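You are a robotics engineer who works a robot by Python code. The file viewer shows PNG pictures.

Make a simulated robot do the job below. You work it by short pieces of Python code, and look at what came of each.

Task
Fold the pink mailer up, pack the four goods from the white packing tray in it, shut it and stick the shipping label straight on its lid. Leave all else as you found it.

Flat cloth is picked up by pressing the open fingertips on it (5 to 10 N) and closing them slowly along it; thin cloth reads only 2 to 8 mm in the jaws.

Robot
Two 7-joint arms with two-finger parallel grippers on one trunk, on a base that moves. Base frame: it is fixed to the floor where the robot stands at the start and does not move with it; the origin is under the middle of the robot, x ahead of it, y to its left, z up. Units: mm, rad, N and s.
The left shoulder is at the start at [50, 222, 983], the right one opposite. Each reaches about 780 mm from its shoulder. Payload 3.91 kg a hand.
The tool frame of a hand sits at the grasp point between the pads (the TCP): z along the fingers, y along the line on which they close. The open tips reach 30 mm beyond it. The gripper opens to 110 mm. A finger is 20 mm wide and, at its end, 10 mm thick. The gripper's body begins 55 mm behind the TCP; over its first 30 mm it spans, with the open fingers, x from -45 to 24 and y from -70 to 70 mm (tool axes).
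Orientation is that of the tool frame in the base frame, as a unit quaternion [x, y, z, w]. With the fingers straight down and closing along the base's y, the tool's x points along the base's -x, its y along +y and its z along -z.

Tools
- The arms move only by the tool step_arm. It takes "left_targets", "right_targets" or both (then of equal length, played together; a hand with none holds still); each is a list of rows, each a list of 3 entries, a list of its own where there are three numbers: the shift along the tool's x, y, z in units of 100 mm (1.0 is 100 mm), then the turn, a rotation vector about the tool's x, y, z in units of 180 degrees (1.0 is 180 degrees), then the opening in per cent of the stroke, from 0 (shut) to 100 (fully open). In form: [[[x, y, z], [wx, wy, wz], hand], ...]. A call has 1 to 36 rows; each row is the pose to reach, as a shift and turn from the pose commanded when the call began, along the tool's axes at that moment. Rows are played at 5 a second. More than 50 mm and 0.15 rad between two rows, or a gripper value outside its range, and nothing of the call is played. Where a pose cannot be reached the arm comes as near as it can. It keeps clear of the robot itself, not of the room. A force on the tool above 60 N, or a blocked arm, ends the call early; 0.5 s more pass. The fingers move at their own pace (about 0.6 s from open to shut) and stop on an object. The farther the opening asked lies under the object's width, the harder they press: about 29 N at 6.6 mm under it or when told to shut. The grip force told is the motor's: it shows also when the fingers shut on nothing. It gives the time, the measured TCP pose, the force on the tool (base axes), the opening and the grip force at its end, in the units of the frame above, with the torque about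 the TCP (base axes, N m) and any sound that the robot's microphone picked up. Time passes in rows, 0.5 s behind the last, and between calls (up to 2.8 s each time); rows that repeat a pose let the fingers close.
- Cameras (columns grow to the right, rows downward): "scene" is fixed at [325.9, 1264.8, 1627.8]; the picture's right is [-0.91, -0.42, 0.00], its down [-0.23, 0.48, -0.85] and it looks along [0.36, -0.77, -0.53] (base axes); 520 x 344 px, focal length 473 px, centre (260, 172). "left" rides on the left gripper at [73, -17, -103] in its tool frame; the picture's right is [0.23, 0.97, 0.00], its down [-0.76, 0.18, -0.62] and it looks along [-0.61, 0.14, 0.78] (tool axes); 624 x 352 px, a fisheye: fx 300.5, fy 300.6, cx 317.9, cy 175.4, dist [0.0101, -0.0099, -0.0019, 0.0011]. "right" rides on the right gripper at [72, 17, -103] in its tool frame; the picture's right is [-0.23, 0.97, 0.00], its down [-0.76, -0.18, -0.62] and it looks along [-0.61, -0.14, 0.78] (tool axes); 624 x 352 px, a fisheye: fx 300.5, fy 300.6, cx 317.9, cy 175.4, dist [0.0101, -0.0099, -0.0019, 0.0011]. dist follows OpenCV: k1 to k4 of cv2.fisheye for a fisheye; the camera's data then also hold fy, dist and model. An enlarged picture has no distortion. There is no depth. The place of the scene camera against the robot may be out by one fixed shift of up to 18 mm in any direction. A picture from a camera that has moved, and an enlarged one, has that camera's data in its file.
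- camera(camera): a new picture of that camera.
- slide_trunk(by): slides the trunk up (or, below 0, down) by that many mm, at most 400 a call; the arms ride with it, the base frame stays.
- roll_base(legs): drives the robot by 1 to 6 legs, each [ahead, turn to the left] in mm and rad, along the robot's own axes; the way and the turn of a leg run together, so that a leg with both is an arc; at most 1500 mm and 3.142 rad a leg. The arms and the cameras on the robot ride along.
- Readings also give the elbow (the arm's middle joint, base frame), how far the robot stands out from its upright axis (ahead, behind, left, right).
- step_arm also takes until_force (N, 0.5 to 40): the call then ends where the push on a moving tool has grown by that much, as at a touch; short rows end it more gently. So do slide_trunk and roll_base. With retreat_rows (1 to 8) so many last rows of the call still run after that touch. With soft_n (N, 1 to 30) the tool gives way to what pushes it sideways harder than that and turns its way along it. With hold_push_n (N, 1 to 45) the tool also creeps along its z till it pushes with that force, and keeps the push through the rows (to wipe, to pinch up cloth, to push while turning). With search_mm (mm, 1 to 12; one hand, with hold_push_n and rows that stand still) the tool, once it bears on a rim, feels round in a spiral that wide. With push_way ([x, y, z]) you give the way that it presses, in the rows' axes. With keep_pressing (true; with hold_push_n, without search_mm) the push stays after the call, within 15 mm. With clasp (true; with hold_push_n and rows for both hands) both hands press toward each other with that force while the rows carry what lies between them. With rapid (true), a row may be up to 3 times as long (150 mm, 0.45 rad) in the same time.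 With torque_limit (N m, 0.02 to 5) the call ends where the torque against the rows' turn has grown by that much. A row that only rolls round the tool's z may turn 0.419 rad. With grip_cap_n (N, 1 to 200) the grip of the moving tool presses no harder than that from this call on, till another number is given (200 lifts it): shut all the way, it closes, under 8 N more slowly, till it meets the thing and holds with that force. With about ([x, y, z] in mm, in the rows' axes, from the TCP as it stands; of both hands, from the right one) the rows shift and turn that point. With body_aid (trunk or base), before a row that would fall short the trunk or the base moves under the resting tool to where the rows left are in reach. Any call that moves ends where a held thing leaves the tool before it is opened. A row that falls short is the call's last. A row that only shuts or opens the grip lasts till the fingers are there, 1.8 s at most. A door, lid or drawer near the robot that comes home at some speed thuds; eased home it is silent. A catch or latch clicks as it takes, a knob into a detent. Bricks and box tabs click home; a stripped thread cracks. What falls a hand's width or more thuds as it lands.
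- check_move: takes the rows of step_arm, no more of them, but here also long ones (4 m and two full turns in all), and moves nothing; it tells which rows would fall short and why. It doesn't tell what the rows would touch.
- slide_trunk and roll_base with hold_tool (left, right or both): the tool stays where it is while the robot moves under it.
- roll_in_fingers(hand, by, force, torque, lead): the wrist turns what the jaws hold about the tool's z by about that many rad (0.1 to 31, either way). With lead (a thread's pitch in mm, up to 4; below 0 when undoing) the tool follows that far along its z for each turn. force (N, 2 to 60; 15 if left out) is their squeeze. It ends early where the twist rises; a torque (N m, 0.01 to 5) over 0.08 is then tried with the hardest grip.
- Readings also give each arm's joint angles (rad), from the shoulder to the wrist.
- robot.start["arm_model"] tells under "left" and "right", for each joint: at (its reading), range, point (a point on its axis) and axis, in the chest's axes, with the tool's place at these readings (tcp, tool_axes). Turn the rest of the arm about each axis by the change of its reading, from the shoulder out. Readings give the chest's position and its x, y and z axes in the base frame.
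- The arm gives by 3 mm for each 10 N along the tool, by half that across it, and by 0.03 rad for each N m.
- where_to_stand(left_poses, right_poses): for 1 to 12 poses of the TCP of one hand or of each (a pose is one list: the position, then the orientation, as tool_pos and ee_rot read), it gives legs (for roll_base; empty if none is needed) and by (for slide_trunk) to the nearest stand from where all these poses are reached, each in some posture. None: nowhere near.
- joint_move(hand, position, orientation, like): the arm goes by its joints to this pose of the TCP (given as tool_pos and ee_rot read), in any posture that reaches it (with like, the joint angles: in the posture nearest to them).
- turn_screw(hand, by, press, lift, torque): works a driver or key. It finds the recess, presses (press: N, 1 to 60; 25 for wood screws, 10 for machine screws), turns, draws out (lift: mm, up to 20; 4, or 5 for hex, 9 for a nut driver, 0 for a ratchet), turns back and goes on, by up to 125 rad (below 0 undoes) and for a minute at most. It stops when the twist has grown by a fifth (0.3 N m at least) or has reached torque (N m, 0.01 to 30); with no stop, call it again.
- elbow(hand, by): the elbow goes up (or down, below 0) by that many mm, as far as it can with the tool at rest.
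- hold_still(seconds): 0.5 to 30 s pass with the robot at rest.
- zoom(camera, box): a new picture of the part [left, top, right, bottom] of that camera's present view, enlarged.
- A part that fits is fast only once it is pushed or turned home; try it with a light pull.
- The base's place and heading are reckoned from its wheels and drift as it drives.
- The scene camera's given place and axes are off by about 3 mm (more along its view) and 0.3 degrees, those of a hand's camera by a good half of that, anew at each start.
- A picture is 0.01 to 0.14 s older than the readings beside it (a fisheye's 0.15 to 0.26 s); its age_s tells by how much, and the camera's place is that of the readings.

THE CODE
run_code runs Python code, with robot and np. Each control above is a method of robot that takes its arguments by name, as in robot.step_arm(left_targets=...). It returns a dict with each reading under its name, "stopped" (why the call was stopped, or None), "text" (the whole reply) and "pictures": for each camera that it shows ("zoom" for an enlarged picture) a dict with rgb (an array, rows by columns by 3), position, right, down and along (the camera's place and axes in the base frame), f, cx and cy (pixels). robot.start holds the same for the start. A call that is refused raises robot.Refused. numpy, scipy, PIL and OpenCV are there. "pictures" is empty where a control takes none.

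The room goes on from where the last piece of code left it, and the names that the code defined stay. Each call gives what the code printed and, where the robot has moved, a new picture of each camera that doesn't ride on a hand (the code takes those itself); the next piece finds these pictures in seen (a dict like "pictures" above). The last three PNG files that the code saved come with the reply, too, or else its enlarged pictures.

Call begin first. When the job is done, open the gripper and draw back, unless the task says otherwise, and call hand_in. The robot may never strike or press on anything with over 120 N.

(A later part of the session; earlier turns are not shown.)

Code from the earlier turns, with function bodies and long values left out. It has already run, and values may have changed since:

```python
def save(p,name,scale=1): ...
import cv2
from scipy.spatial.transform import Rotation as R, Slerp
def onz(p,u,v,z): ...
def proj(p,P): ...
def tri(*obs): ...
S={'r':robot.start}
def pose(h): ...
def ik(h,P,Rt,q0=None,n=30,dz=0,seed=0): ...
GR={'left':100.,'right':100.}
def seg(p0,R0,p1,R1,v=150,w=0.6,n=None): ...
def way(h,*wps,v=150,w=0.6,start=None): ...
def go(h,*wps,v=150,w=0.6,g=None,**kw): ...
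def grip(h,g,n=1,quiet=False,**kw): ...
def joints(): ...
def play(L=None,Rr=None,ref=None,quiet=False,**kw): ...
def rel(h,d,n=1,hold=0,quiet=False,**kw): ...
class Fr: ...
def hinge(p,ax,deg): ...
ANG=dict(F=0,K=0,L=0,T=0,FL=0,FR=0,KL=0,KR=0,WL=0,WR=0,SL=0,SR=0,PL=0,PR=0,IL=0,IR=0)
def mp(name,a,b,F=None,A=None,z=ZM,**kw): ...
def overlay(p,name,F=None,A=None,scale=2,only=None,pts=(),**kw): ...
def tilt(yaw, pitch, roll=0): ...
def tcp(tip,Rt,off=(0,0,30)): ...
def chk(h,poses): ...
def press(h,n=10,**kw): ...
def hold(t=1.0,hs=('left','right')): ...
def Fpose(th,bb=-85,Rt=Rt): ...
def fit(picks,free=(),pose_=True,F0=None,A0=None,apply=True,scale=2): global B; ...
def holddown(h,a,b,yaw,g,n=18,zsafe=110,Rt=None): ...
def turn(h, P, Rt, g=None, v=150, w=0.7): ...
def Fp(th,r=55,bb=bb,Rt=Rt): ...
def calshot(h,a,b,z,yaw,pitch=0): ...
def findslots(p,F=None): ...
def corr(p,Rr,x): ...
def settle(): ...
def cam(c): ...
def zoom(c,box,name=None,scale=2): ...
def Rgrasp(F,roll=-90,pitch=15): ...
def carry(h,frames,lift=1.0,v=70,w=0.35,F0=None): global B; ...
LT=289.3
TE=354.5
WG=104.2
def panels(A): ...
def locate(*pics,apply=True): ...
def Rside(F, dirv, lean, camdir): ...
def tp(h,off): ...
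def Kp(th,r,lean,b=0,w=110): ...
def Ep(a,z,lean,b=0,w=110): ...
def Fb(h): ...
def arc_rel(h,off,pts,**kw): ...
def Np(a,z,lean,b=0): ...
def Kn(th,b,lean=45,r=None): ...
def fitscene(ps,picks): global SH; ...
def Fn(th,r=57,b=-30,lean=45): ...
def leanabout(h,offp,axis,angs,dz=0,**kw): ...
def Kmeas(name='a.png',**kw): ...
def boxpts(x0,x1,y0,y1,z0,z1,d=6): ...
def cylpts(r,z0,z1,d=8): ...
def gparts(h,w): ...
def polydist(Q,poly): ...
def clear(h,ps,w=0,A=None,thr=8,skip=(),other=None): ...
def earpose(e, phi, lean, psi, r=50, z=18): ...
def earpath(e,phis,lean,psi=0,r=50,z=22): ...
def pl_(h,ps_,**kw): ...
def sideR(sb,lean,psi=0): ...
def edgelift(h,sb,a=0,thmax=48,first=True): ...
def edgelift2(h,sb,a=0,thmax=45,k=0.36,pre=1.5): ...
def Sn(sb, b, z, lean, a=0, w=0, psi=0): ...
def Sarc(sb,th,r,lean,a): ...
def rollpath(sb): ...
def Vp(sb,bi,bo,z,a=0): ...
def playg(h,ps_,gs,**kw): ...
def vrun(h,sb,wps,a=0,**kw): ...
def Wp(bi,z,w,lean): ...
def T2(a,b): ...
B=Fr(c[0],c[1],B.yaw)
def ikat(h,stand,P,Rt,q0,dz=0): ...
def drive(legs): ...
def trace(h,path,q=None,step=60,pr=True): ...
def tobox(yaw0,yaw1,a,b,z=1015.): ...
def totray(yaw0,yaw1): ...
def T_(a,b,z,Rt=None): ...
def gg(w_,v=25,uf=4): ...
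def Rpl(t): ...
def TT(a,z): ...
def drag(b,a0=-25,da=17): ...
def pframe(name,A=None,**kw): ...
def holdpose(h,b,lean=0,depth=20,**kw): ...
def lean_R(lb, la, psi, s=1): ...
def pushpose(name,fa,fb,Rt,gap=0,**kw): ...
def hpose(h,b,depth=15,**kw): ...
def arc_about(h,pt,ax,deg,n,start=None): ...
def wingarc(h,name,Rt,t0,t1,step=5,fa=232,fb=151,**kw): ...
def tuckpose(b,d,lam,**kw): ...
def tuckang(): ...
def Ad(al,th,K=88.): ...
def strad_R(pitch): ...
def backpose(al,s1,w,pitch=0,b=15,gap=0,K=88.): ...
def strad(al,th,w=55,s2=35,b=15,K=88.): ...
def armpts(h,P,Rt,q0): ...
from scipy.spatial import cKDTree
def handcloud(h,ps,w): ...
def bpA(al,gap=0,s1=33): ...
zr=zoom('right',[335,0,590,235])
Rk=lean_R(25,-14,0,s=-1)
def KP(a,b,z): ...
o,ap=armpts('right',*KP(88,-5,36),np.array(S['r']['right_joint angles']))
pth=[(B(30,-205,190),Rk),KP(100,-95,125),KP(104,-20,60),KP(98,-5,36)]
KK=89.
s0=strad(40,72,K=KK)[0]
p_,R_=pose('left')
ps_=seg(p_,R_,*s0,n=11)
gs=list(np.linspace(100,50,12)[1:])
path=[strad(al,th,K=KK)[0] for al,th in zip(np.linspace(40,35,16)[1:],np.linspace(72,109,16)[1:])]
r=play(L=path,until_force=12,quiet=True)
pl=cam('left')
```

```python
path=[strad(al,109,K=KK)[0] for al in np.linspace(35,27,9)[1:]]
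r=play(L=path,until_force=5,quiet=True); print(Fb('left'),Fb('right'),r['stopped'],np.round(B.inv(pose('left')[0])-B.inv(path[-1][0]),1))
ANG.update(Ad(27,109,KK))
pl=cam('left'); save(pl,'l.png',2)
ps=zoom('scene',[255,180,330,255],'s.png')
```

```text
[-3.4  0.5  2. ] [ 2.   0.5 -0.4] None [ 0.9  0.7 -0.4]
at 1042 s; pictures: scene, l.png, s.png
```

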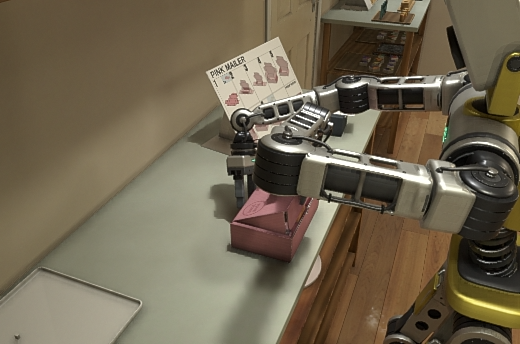

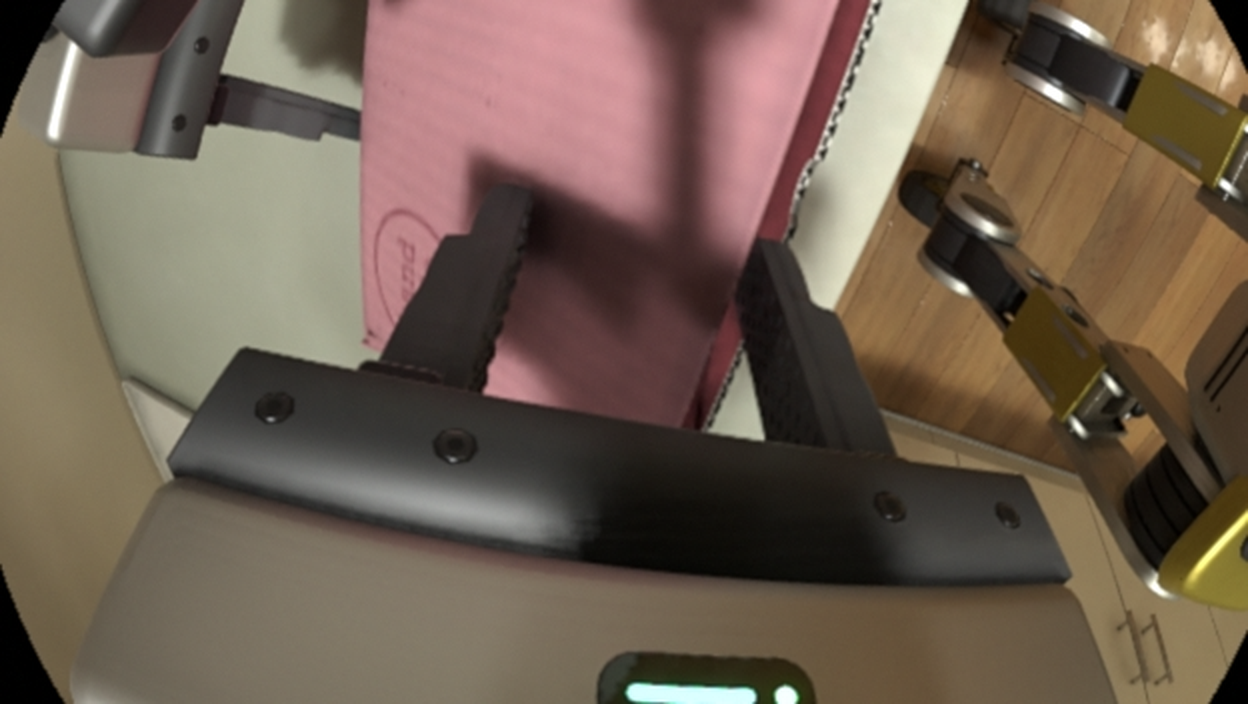

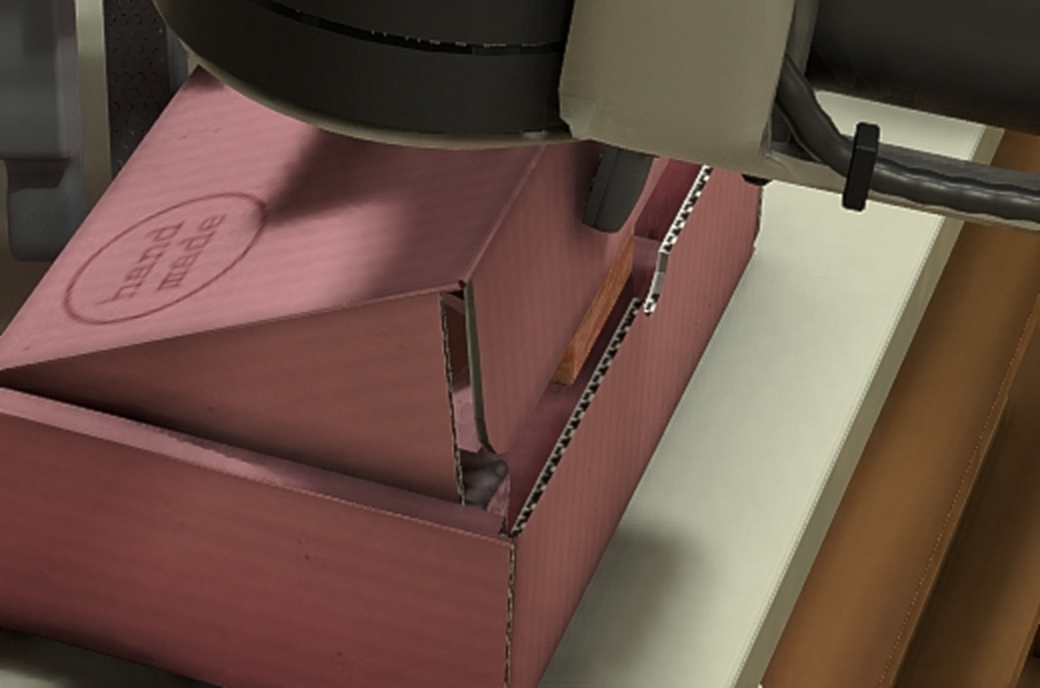

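```python
path=[strad(al,108,K=KK)[0] for al in np.linspace(27,19.5,8)[1:]]
r=play(L=path,until_force=5,quiet=True); print(Fb('left'),Fb('right'),r['stopped'],np.round(B.inv(pose('left')[0])-B.inv(path[-1][0]),1))
if not r['stopped']:
    _,s1,pt=strad(19.5,108,K=KK); print(s1,pt)
    ws=[59,63,67,70,70,70,70,70,70]; pts_=[pt,pt-1,pt-3,pt-6,pt-9,pt-12,pt-15,pt-18,0]
    ps_=[backpose(19.5-0.12*i,s1,w,pitch=q,K=KK) for i,(w,q) in enumerate(zip(ws,pts_))]
    r=playg('left',ps_,[w/1.1 for w in ws]); print(Fb('left'),Fb('right'),r['stopped'],r['left_grip_width'])
ANG.update(Ad(19,101,KK))
pl=cam('left'); save(pl,'l.png',2)
ps=zoom('scene',[225,170,335,270],'s.png')
```

```text
[ 0.1 -0.7  1.8] [ 0.2 -0.  -0.1] None [ 1.1 -0.2 -1.8]
52.01494756470754 20.00593789315796
[ 0.4 -0.6  2. ] [ 0.4  0.3 -0.1] None 70.0
at 1047 s; pictures: scene, l.png, s.png
```

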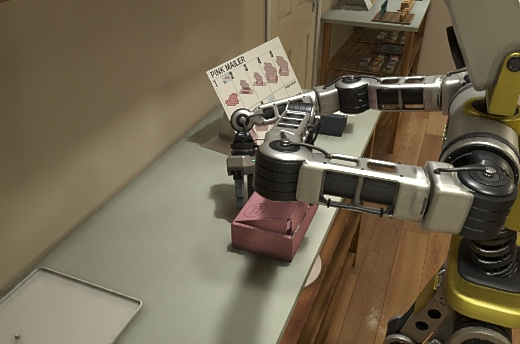

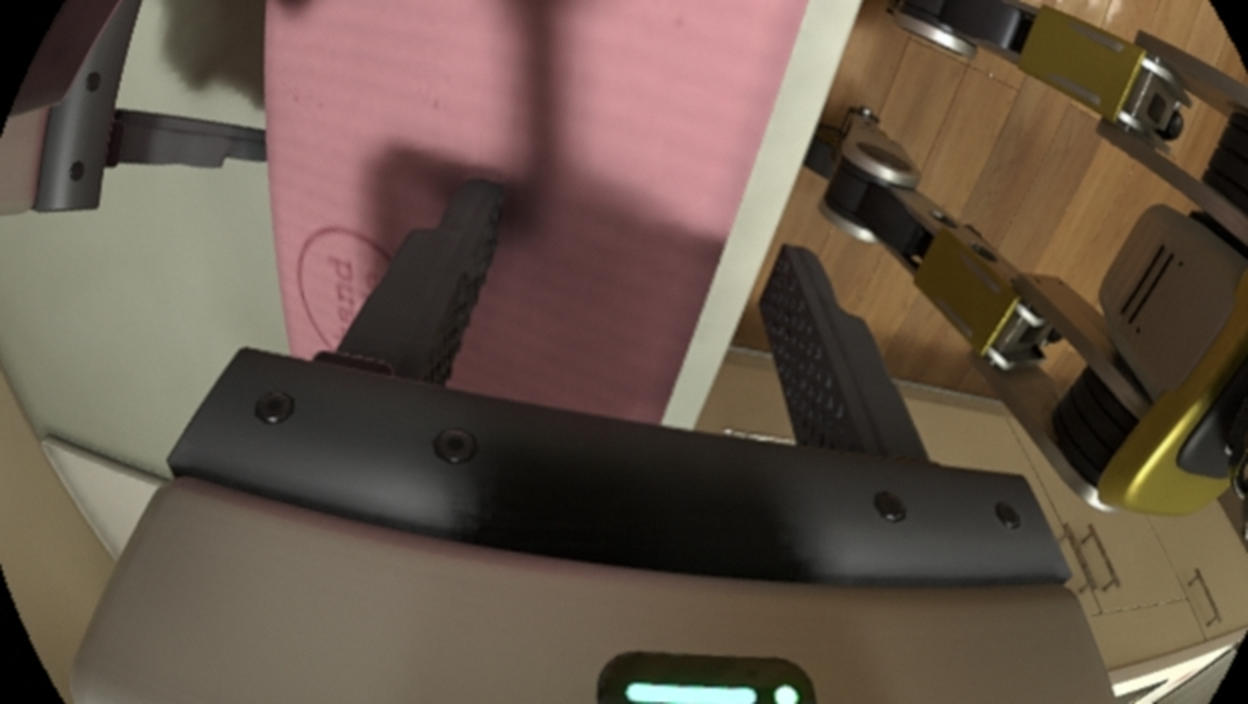

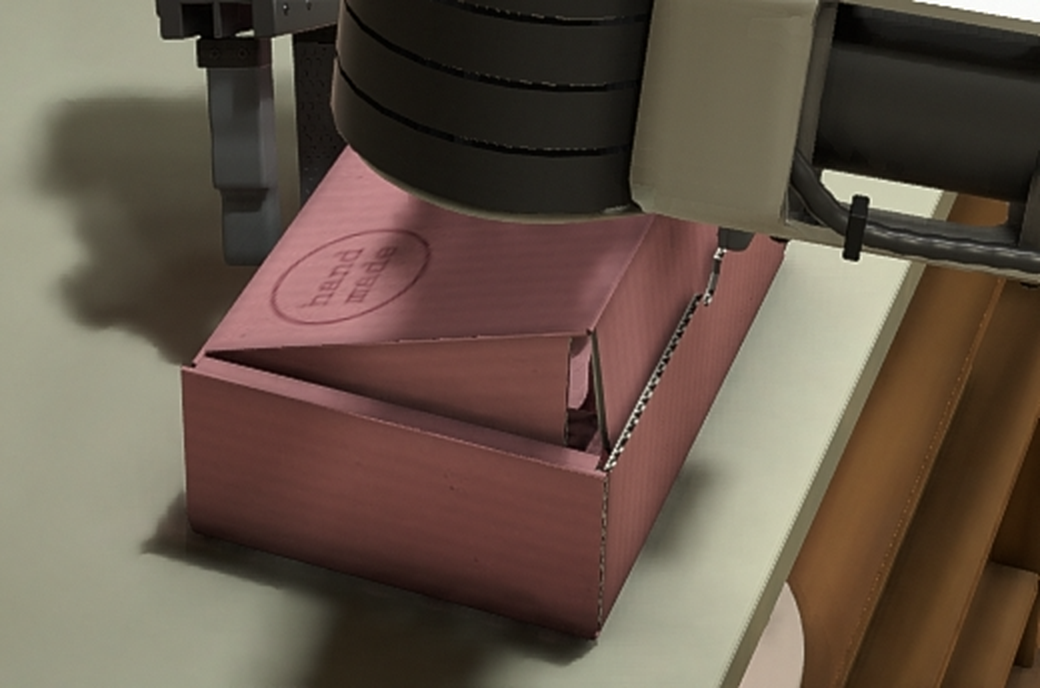

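```python
for a0,a1 in ((18.5,9),(9,3),(3,0)):
    path=[backpose(al,s1,70,pitch=0,K=KK) for al in np.linspace(a0,a1,8)[1:]]
    r=play(L=path,until_force=10,quiet=True); print(a1,Fb('left'),Fb('right'),r['stopped'],tp('left',[0,-35,30]))
    if r['stopped']: break
pl=cam('left'); save(pl,'l.png',2)
ps=zoom('scene',[225,170,335,270],'s.png')
```

```text
9 [1.1 0.2 1.4] [-0.3  0.4  0.2] None [-14.4  15.4  85.8]
3 [-0.3 -0.6  1.9] [-0.4  0.4  0.8] None [-17.9  14.1  78.8]
0 [-0.6  0.2  1.9] [-0.6  1.  -0.5] None [-17.   15.6  71.1]
at 1052 s; pictures: scene, l.png, s.png
```

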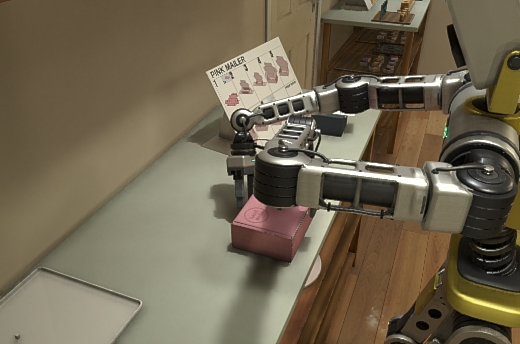

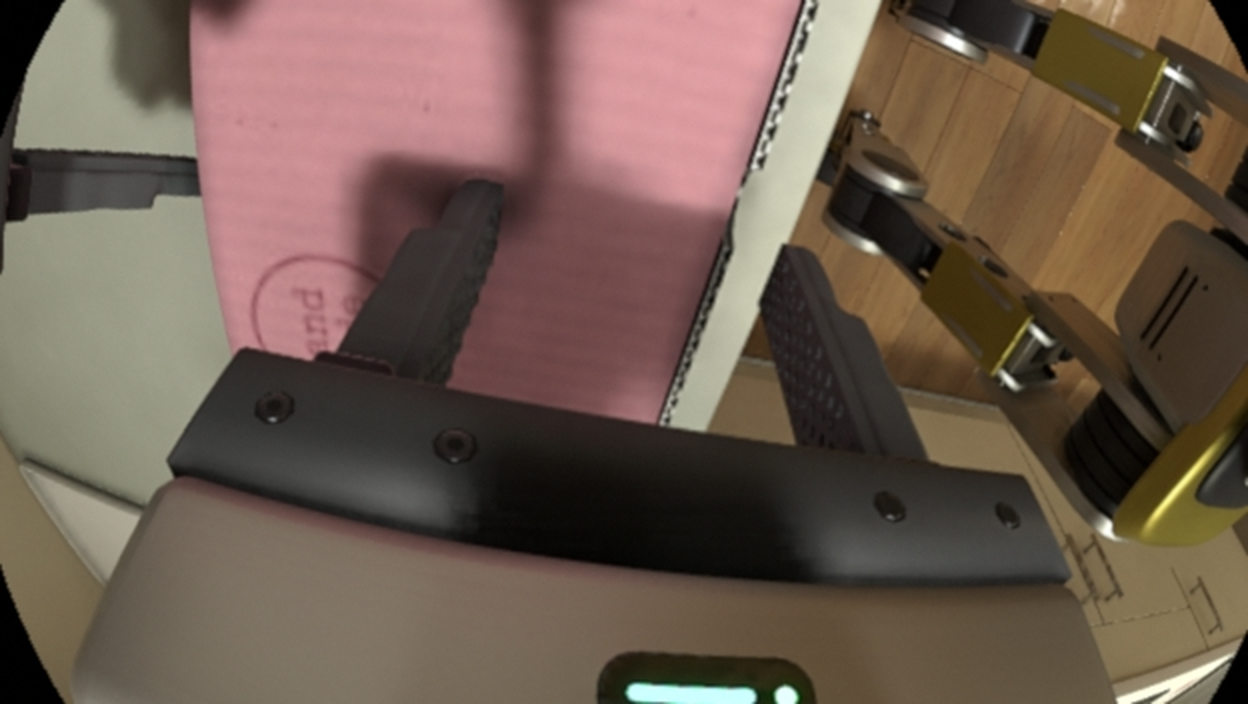

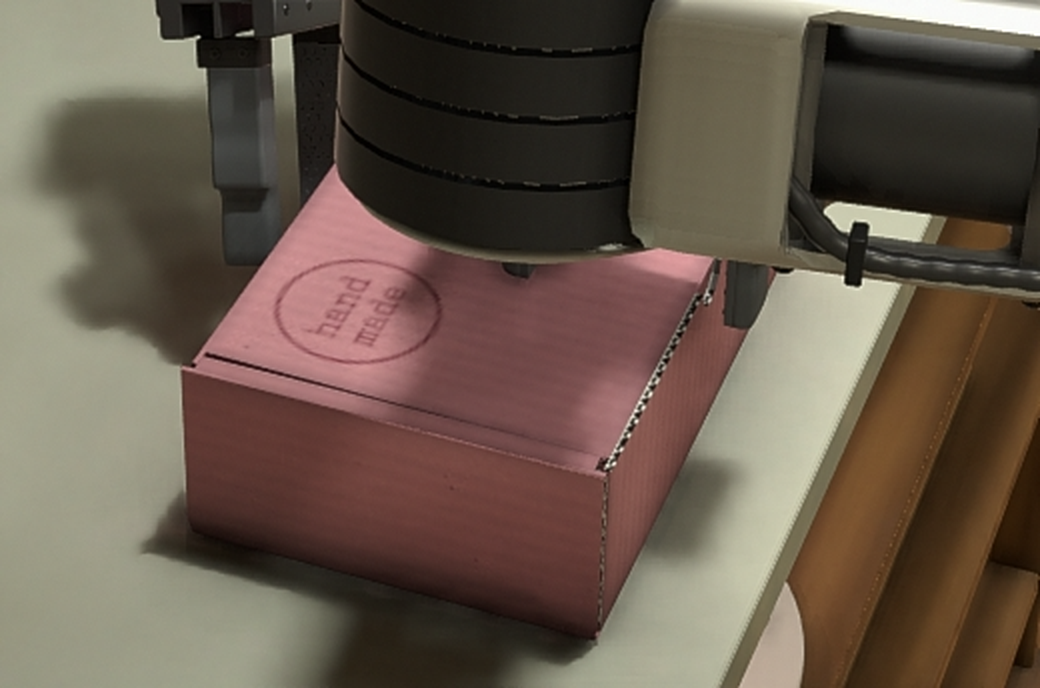

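```python
hold(2)
r=rel('left',[0,0,6],n=6,quiet=True); print(Fb('left'))
r=rel('left',[0,0,40],n=4,quiet=True)
go('right',KP(102,-5,38),KP(104,-25,70),KP(95,-95,125),v=80,quiet=True)
play(L=way('left',(B(-60,190,200),tilt(B.yaw-25,20)),v=120),Rr=way('right',(B(-60,-190,200),tilt(B.yaw+25,20)),v=120),quiet=True)
play(L=[pose('left')]*2,Rr=[pose('right')]*2,quiet=True) if False else None
grip('left',100,quiet=True); grip('right',100,quiet=True)
ANG.update(Ad(0,88,KK))
pl=cam('left'); pr=cam('right'); overlay(pl,'ovl.png',only=['L','B','F','SL','SR']); overlay(pr,'ovr.png',only=['L','B','F','SL','SR'])
ps=zoom('scene',[225,170,335,270],'s.png')
```

```text
t=1054
 l p=[642.  408.8 961.7] z=[-0.0, -0.0, -1.0] y=[-1.0, -0.06, 0.0] F=[-0.3 -0.1  1.5] T=[0.02, -0.06, 0.0] w=70.1 g=0
 r p=[789.  384.9 922.9] z=[-0.25, 0.4, -0.88] y=[-0.01, 0.91, 0.42] F=[ 0.5  1.6 -0.1] T=[-0.01, -0.01, 0.01] w=60.4 g=0
[ 0.3 -0.2 -0.1]
at 1065 s; pictures: scene, ovl.png, ovr.png, s.png
```

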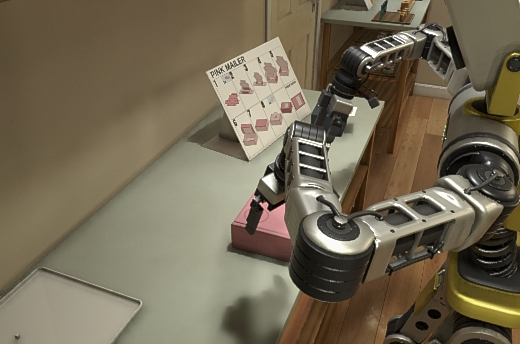

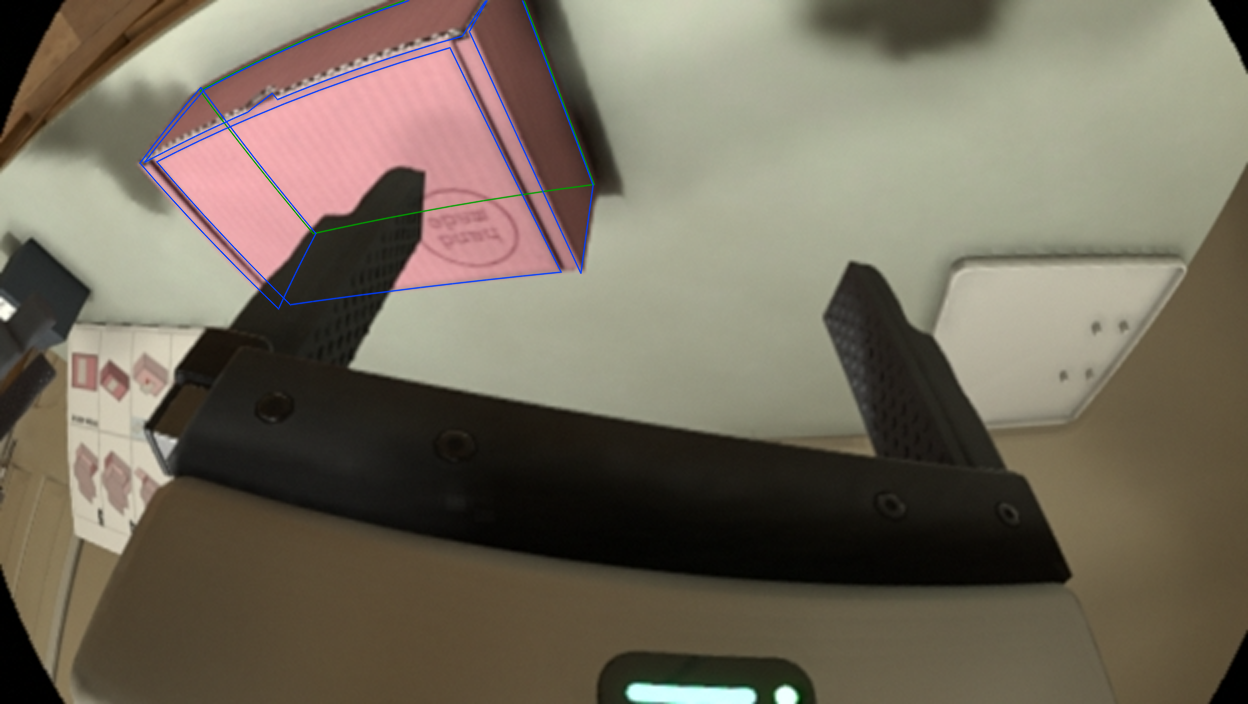

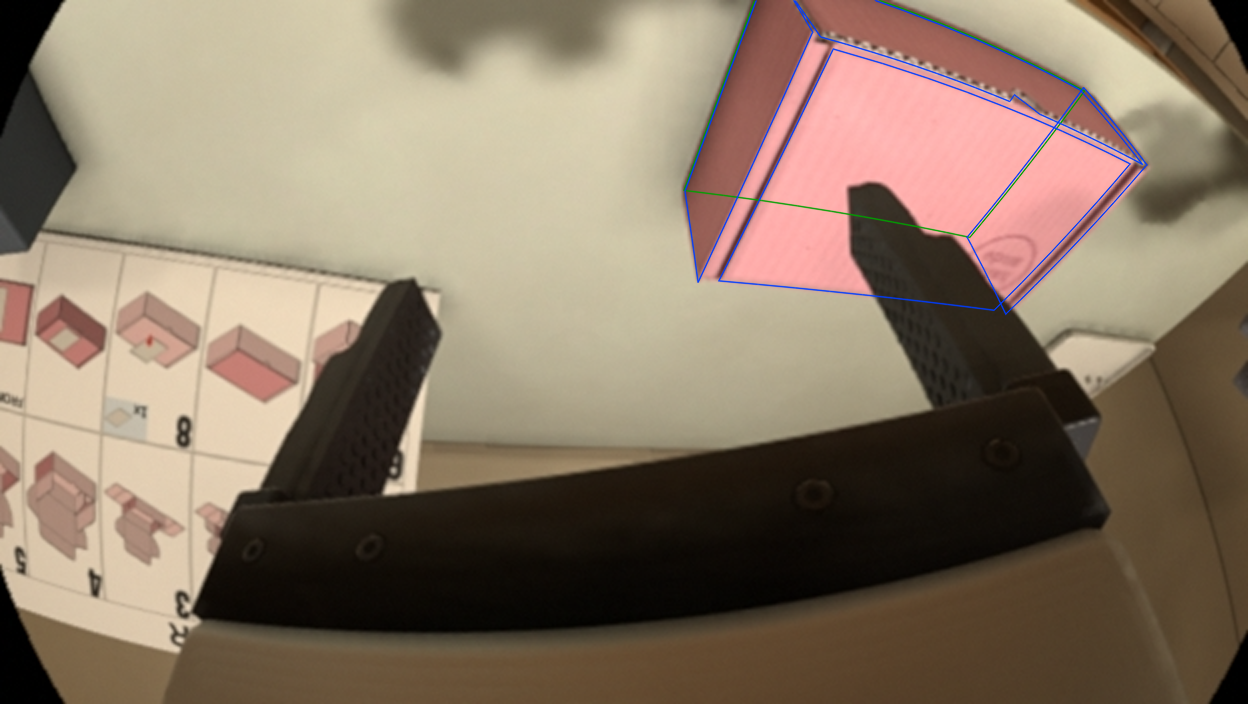

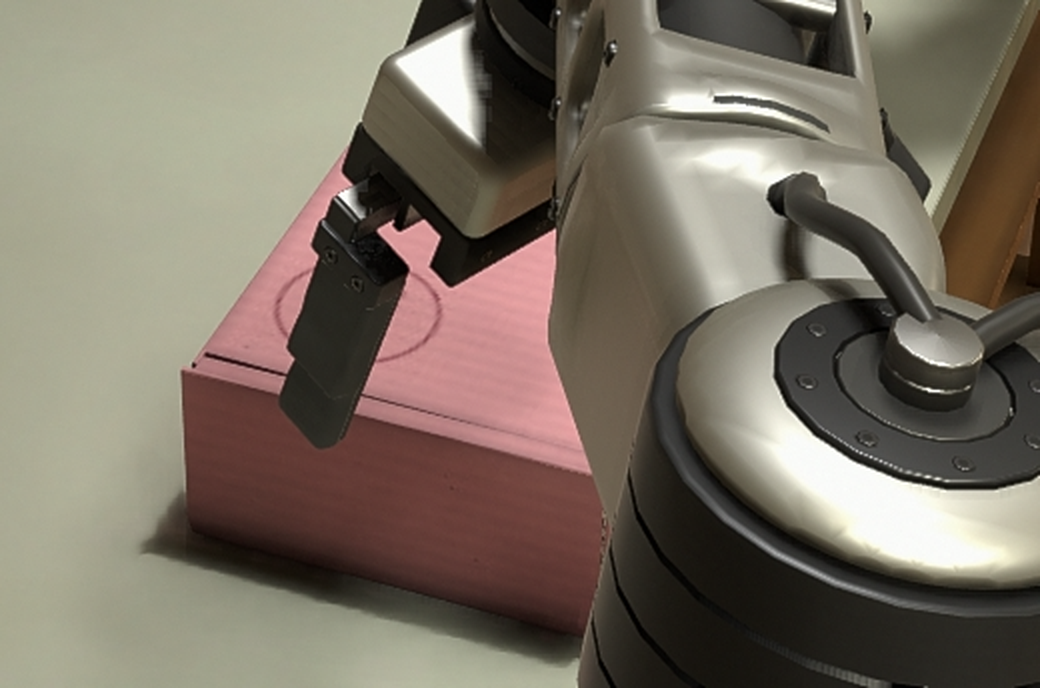

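```python
V1=(np.array([630,-110,1090.]),tilt(-15,20))
chk('right',[(np.array([630,60,1090.]),tilt(5,20)),V1])
go('right',(np.array([630,60,1090.]),tilt(5,20)),V1,v=150,quiet=True); joints()
q1=cam('right'); save(q1,'r.png',2)
ps=zoom('scene',[295,85,375,150],'s.png')
```

```text
every row is in reach
left [1.862, 1.038, -1.738, 2.272, -1.662, 1.299, -2.309] [431.1, 865.7, 1244.3]
right [1.745, 1.733, -1.492, 1.883, -1.669, 1.499, -2.693] [288.7, -129.0, 1196.6]
at 1068 s; pictures: scene, r.png, s.png
```

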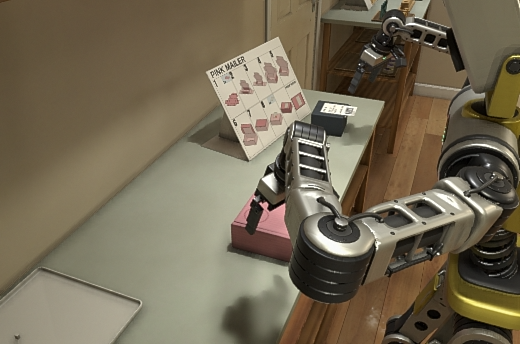

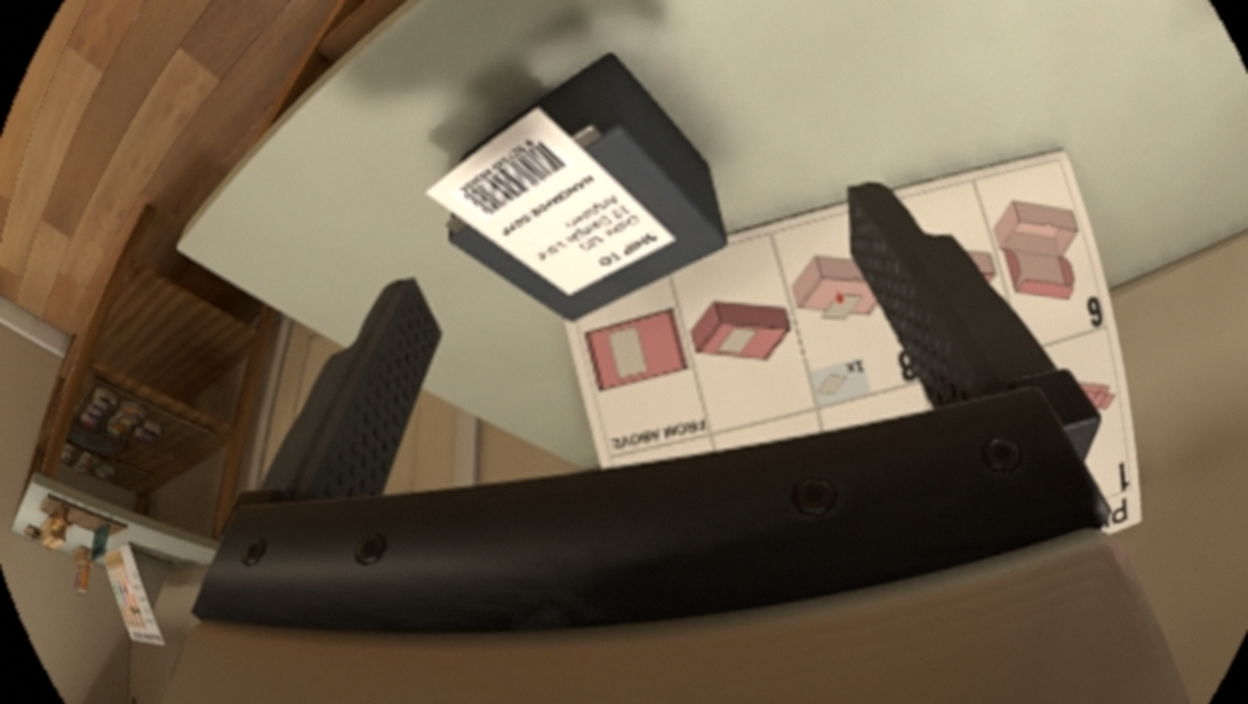

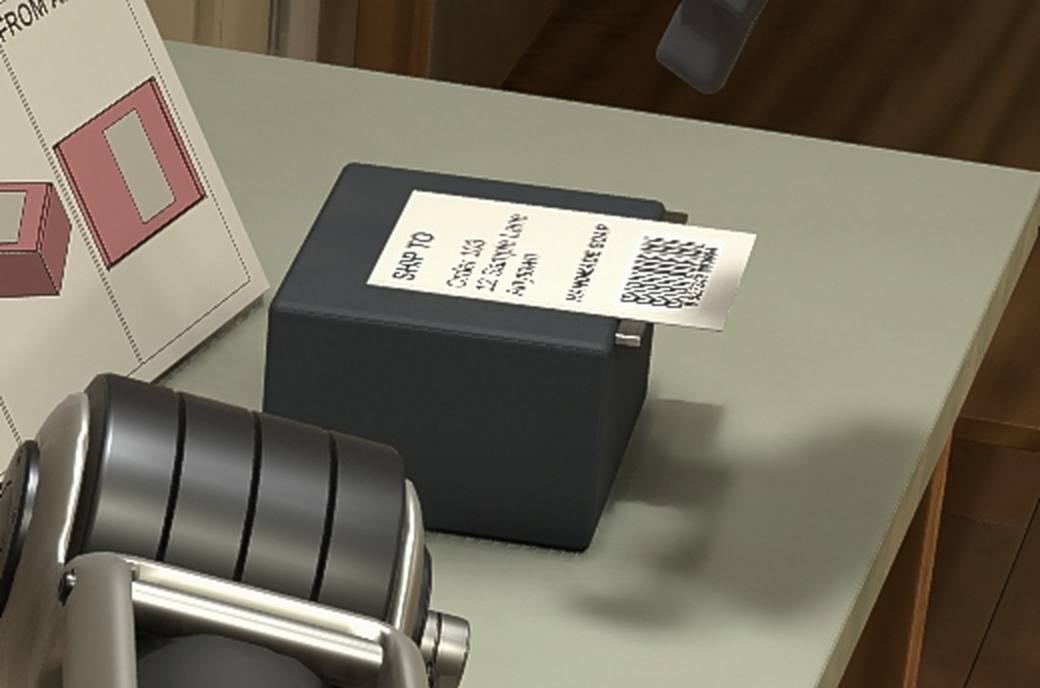

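```python
z1=zoom('right',[205,15,375,185]); save(z1,'z1.png',2)
zc=zoom('right',[275,140,365,230]); save(zc,'zc.png',2)
V2=(np.array([640,-215,1040.]),tilt(5,25))
chk('right',[V2]); go('right',V2,v=120,quiet=True); joints()
q2=cam('right'); 
u=proj(q2,np.array([715,-185,945.])); print(u)
z2=zoom('right',[u[0]-110,max(0,u[1]-110),u[0]+110,u[1]+110]); save(z2,'z2.png',2)
```

```text
right hand would fall short: row 1 (row 1: joint 7 at its end (1 is at the shoulder); short by 66.0 mm and 0.209 rad; another posture of the arm reaches the last pose; with body_aid the robot looks for a place from which the rows are in reach)
  >> ['right hand out of reach, approached as far as the arm can: row 3 (row 3: joint 7 at its end (1 is at the shoulder); short by 19.0 mm and 0.07 rad)']
left [1.864, 1.038, -1.737, 2.272, -1.66, 1.3, -2.309] [431.1, 865.7, 1244.3]
right [1.454, 1.782, -1.339, 1.738, -1.573, 1.297, -3.011] [278.8, -132.6, 1211.7]
[302.9 101.5]
at 1070 s; pictures: scene, z1.png, zc.png, z2.png
```

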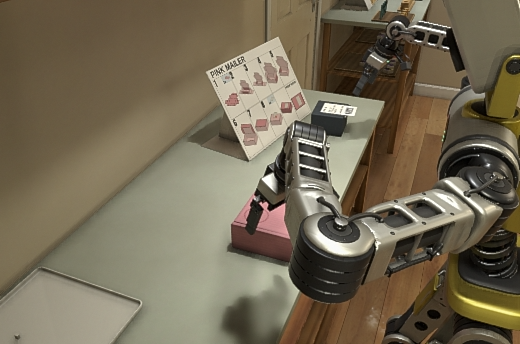

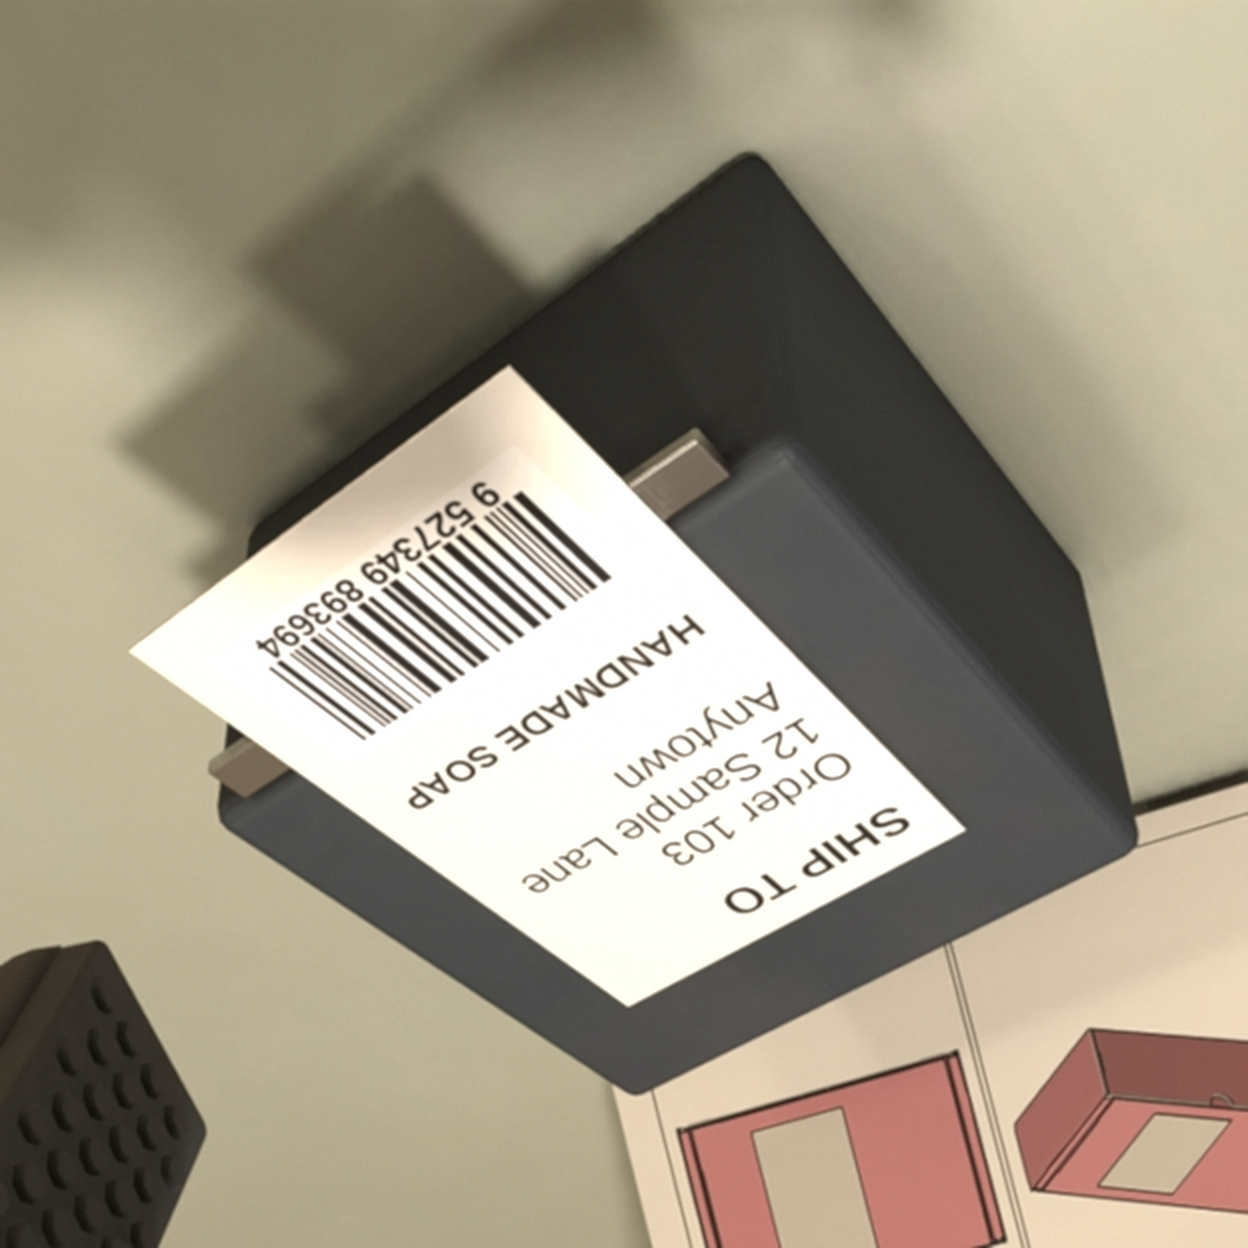

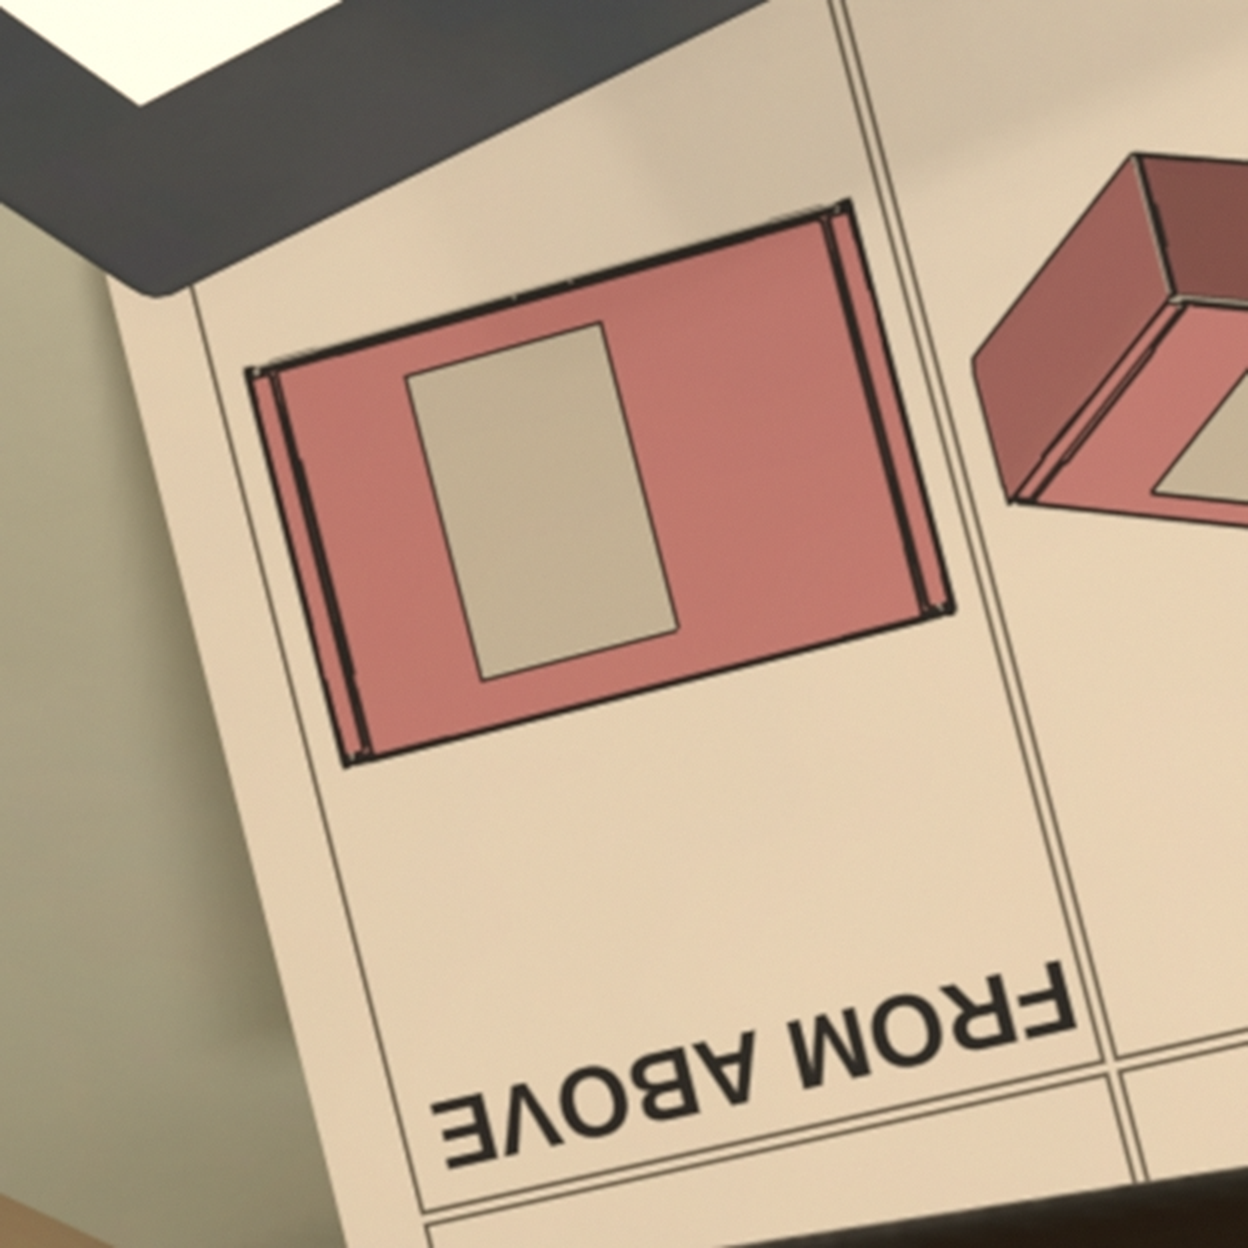

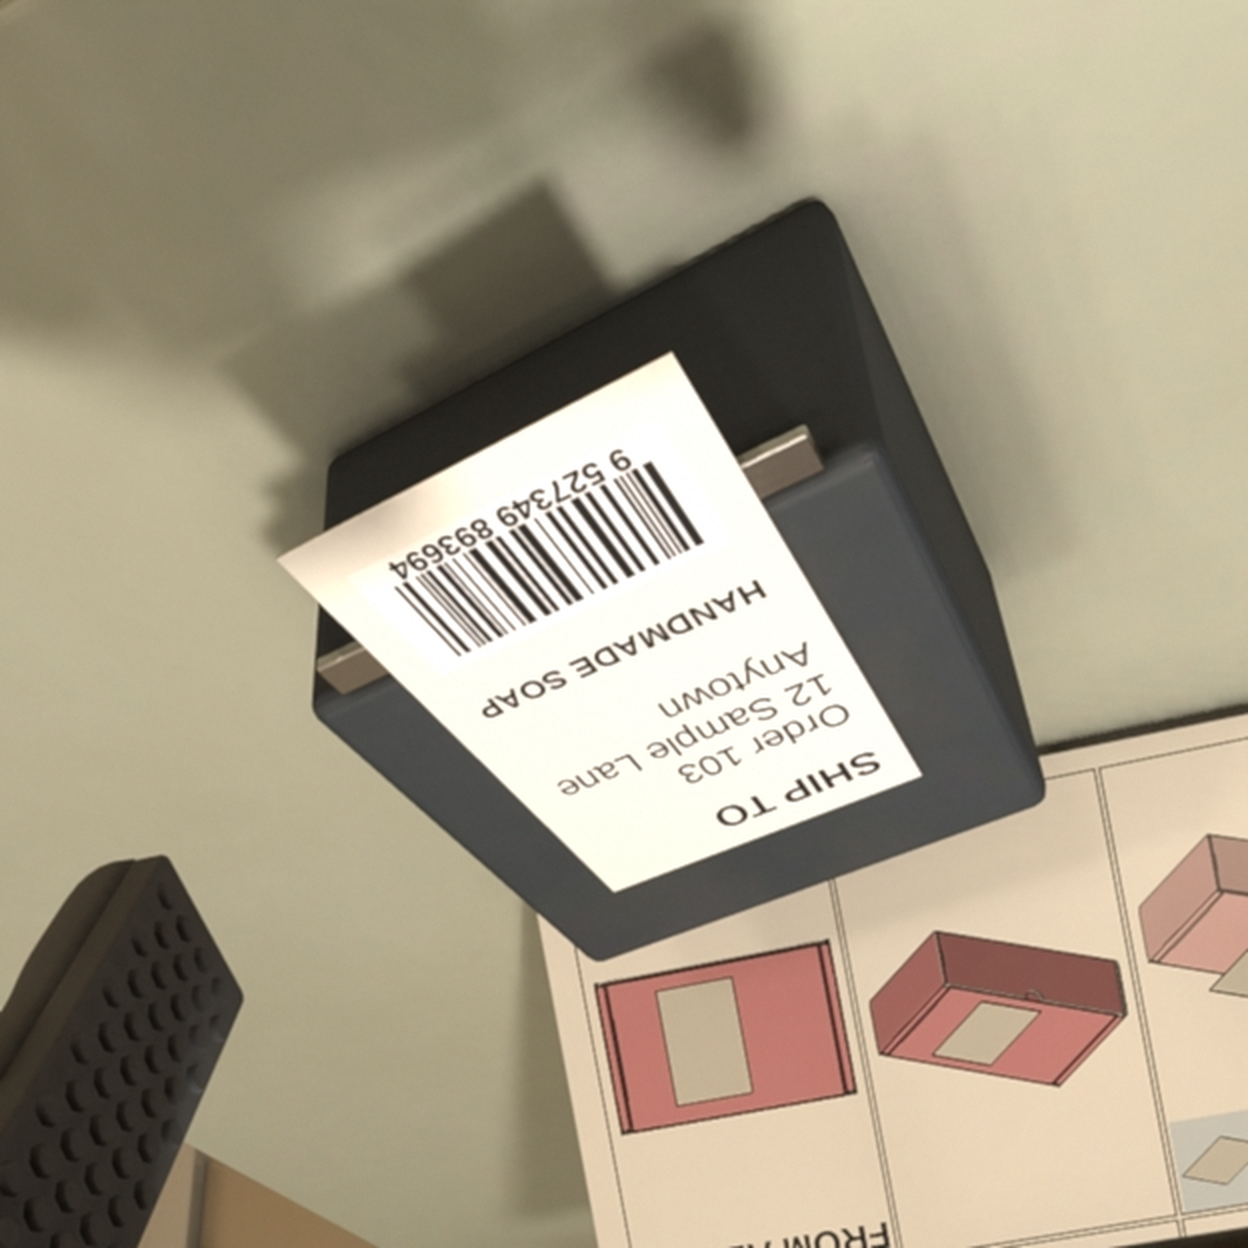

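```python
def T2(a,b): 
    P,e=tri((z1,a[0]/2,a[1]/2),(z2,b[0]/2,b[1]/2)); print(P.round(1),np.round(e,2)); return P
LC=np.array([T2((510,365),(672,351)),T2((128,652),(277,558)),T2((629,1007),(616,891)),T2((966,829),(922,776))])
print([np.linalg.norm(LC[i]-LC[(i+1)%4]).round(1) for i in range(4)])
bar=np.array([T2((697,430),(806,426)),T2((210,770),(319,662)),T2((729,476),(823,466))])
T2((750,152),(820,200))
d=(LC[2]+LC[3]-LC[0]-LC[1])/2; print('axis yaw',np.degrees(np.arctan2(d[1],d[0])))
H=cv2.getPerspectiveTransform(np.float32([(246,368),(851,200),(956,611),(345,768)]),np.float32([(-76.5,-117),(-76.5,117),(76.5,117),(76.5,-117)]))
print(cv2.perspectiveTransform(np.float32([[(406,377),(601,322),(679,630),(483,681)]]),H).round(1))
print(z1['position'],z2['position'])
```

```text
[ 658.6 -158.   939.9] [0.1 0.1]
[ 666.5 -230.5  942.8] [0.1 0.1]
[ 778.3 -216.9  941.4] [0.3 0.3]
[ 770.5 -143.7  939.9] [0. 0.]
[np.float64(73.0), np.float64(112.6), np.float64(73.7), np.float64(112.8)]
[ 680.9 -143.3  937.3] [0. 0.]
[ 691.8 -239.   940.2] [0.5 0.5]
[ 688.3 -142.7  938.7] [0.2 0.2]
[ 687.3 -133.8  869.4] [0.3 0.3]
axis yaw 7.105558825933439
[[[-57.4 -58.7]
  [-57.9  17.2]
  [ 58.1  17.3]
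  [ 58.2 -58.2]]]
[ 534.5  -67.7 1160.8] [ 530.1 -125.1 1132.9]
at 1070 s; pictures: none, as the robot has not moved
```

```python
for zz in (933,935.5,938):
    C=np.array([onz(z1,u/2,v/2,zz) for u,v in ((510,365),(128,652),(629,1007),(966,829))]); print(zz,C[:,:2].round(1).tolist(),[np.linalg.norm(C[i]-C[(i+1)%4]).round(1) for i in range(4)])
def hR(yaw,pitch,side):
    # level tool pointing along yaw, pitched down; side=+1: camera to the left
    z=R.from_euler('z',yaw,degrees=True).apply([np.cos(np.radians(pitch)),0,-np.sin(np.radians(pitch))]); x=side*R.from_euler('z',yaw,degrees=True).apply([0,1,0])
    return R.from_matrix(np.c_[x,np.cross(z,x),z])
Pk=np.array([650,-198,935.5]); Pp=B(-75,-20.5,92)
for side in (1,-1):
  for dz in (0,-130):
    print('side',side,'dz',dz)
    for o in ik('right',Pk,hR(7,0,side),dz=dz,n=20)[:3]:
        q=o[1]
        for t in np.linspace(0,1,9)[1:]:
            o2=ik('right',Pk+(Pp-Pk)*t,hR(7-3.5*t,8*t,side),q0=q,dz=dz)[0]; q=o2[1]
        print('  ',round(o[0],2),o[1].round(1),o[2].round(),'->',round(o2[0],2),round(o2[3],2),q.round(1),o2[2].round())
```

```text
933 [[662.4, -160.8], [672.6, -237.9], [788.1, -223.0], [777.8, -146.0]] [np.float64(77.8), np.float64(116.5), np.float64(77.6), np.float64(116.3)]
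935.5 [[661.0, -159.8], [671.1, -236.1], [785.3, -221.3], [775.2, -145.2]] [np.float64(77.0), np.float64(115.2), np.float64(76.8), np.float64(115.1)]
938 [[659.6, -158.8], [669.6, -234.2], [782.5, -219.6], [772.5, -144.3]] [np.float64(76.1), np.float64(113.9), np.float64(75.9), np.float64(113.8)]
side 1 dz 0
   0.89 [ 0.   1.5 -1.1  1.3  1.3  1.1  1.9] [ 326. -131. 1174.] -> 0.4 0.0 [-0.1  0.2 -1.   2.1  2.   1.1 -0.5] [289. 121. 906.]
   0.89 [ 0.1  1.5 -1.1  1.3 -1.8 -1.1 -1.2] [ 327. -131. 1174.] -> 0.0 0.0 [ 0.9  0.4 -1.9  2.1 -0.6 -1.9 -3. ] [ 527.   90. 1019.]
   0.81 [ 0.   0.4  1.1  1.3  1.7 -1.2  0.1] [321.  31. 935.] -> 0.4 0.0 [-0.2  0.1 -0.8  2.1 -1.2 -0.9  2.6] [247. 151. 908.]
side 1 dz -130
   0.89 [-0.   0.5  1.1  1.6  1.6 -1.1  0.5] [310.  -2. 954.] -> 0.12 0.0 [ 0.1 -0.  -0.9  2.4 -1.  -1.3  2.2] [328. 185. 904.]
   0.66 [ 0.4  1.9 -1.3  1.6  1.4  1.   2. ] [ 292. -123. 1277.] -> 0.12 0.0 [ 0.1  0.  -1.   2.4  2.2  1.3 -0.9] [339. 178. 905.]
   0.66 [ 0.3  1.9 -1.3  1.6 -1.8 -1.  -1.1] [ 294. -123. 1279.] -> 0.0 1.53 [ 1.3  0.3 -1.8  2.4 -0.2 -2.  -3. ] [ 583.   95. 1129.]
side -1 dz 0
   0.89 [ 0.   1.5 -1.1  1.3  1.3  1.1 -1.2] [ 326. -131. 1174.] -> 0.0 0.0 [ 0.9  0.4 -1.9  2.1  2.5  1.9 -3. ] [ 527.   90. 1020.]
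   0.89 [ 0.1  1.5 -1.1  1.3 -1.8 -1.1  1.9] [ 327. -131. 1174.] -> 0.4 0.0 [-0.   0.2 -1.   2.1 -1.1 -1.1 -0.4] [308. 110. 908.]
   0.89 [-0.3  0.6  0.8  1.3 -0.9  0.9 -0.1] [262. -15. 966.] -> 0.0 3.14 [-0.7 -0.4 -0.4  2.1 -2.9  0.   0.8] [145. 281. 975.]
side -1 dz -130
   0.92 [-0.2  0.6  1.   1.6 -1.3  1.   0.5] [274. -23. 971.] -> 0.0 7.0 [-0.7 -0.4 -0.5  2.4 -2.9  0.3  0.7] [143. 282. 977.]
   0.68 [ 0.9  1.9 -1.6  1.6  1.2  0.8 -1.1] [ 258. -126. 1248.] -> 0.0 1.7 [ 1.3  0.4 -1.8  2.4  2.9  2.  -3. ] [ 581.   93. 1121.]
   0.67 [ 0.6  1.9 -1.4  1.6  1.3  0.9 -1.1] [ 279. -125. 1267.] -> 0.0 1.7 [ 1.3  0.4 -1.8  2.4  2.9  2.  -3. ] [ 581.   93. 1121.]
at 1070 s; pictures: none, as the robot has not moved
```

```python
p_,R_=pose('right'); print(p_)
go('right',(np.array([500,-190,1130.]),tilt(-25,35)),v=130,quiet=True,g=30); joints()
P0=np.array([505,-235,1090.]); R0=hR(7,0,-1)
o=ik('right',P0,R0,q0=np.array([0.1,1.5,-1.1,1.3,-1.8,-1.1,1.9]))[0]; print(round(o[0],2),o[1].round(2),o[2].round(),o[3])
```

```text
[ 632.1 -157.1 1066.8]
left [1.864, 1.038, -1.738, 2.272, -1.662, 1.299, -2.309] [431.1, 865.7, 1244.3]
right [1.527, 2.299, -1.237, 2.07, -1.567, 1.227, -2.861] [130.7, -80.9, 1215.2]
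0.45 [ 0.3  2.1 -1.7  1.6 -1.8 -1.4  2.1] [ 266. -103. 1328.] 0.00023441343910814082
at 1072 s; pictures: scene
```

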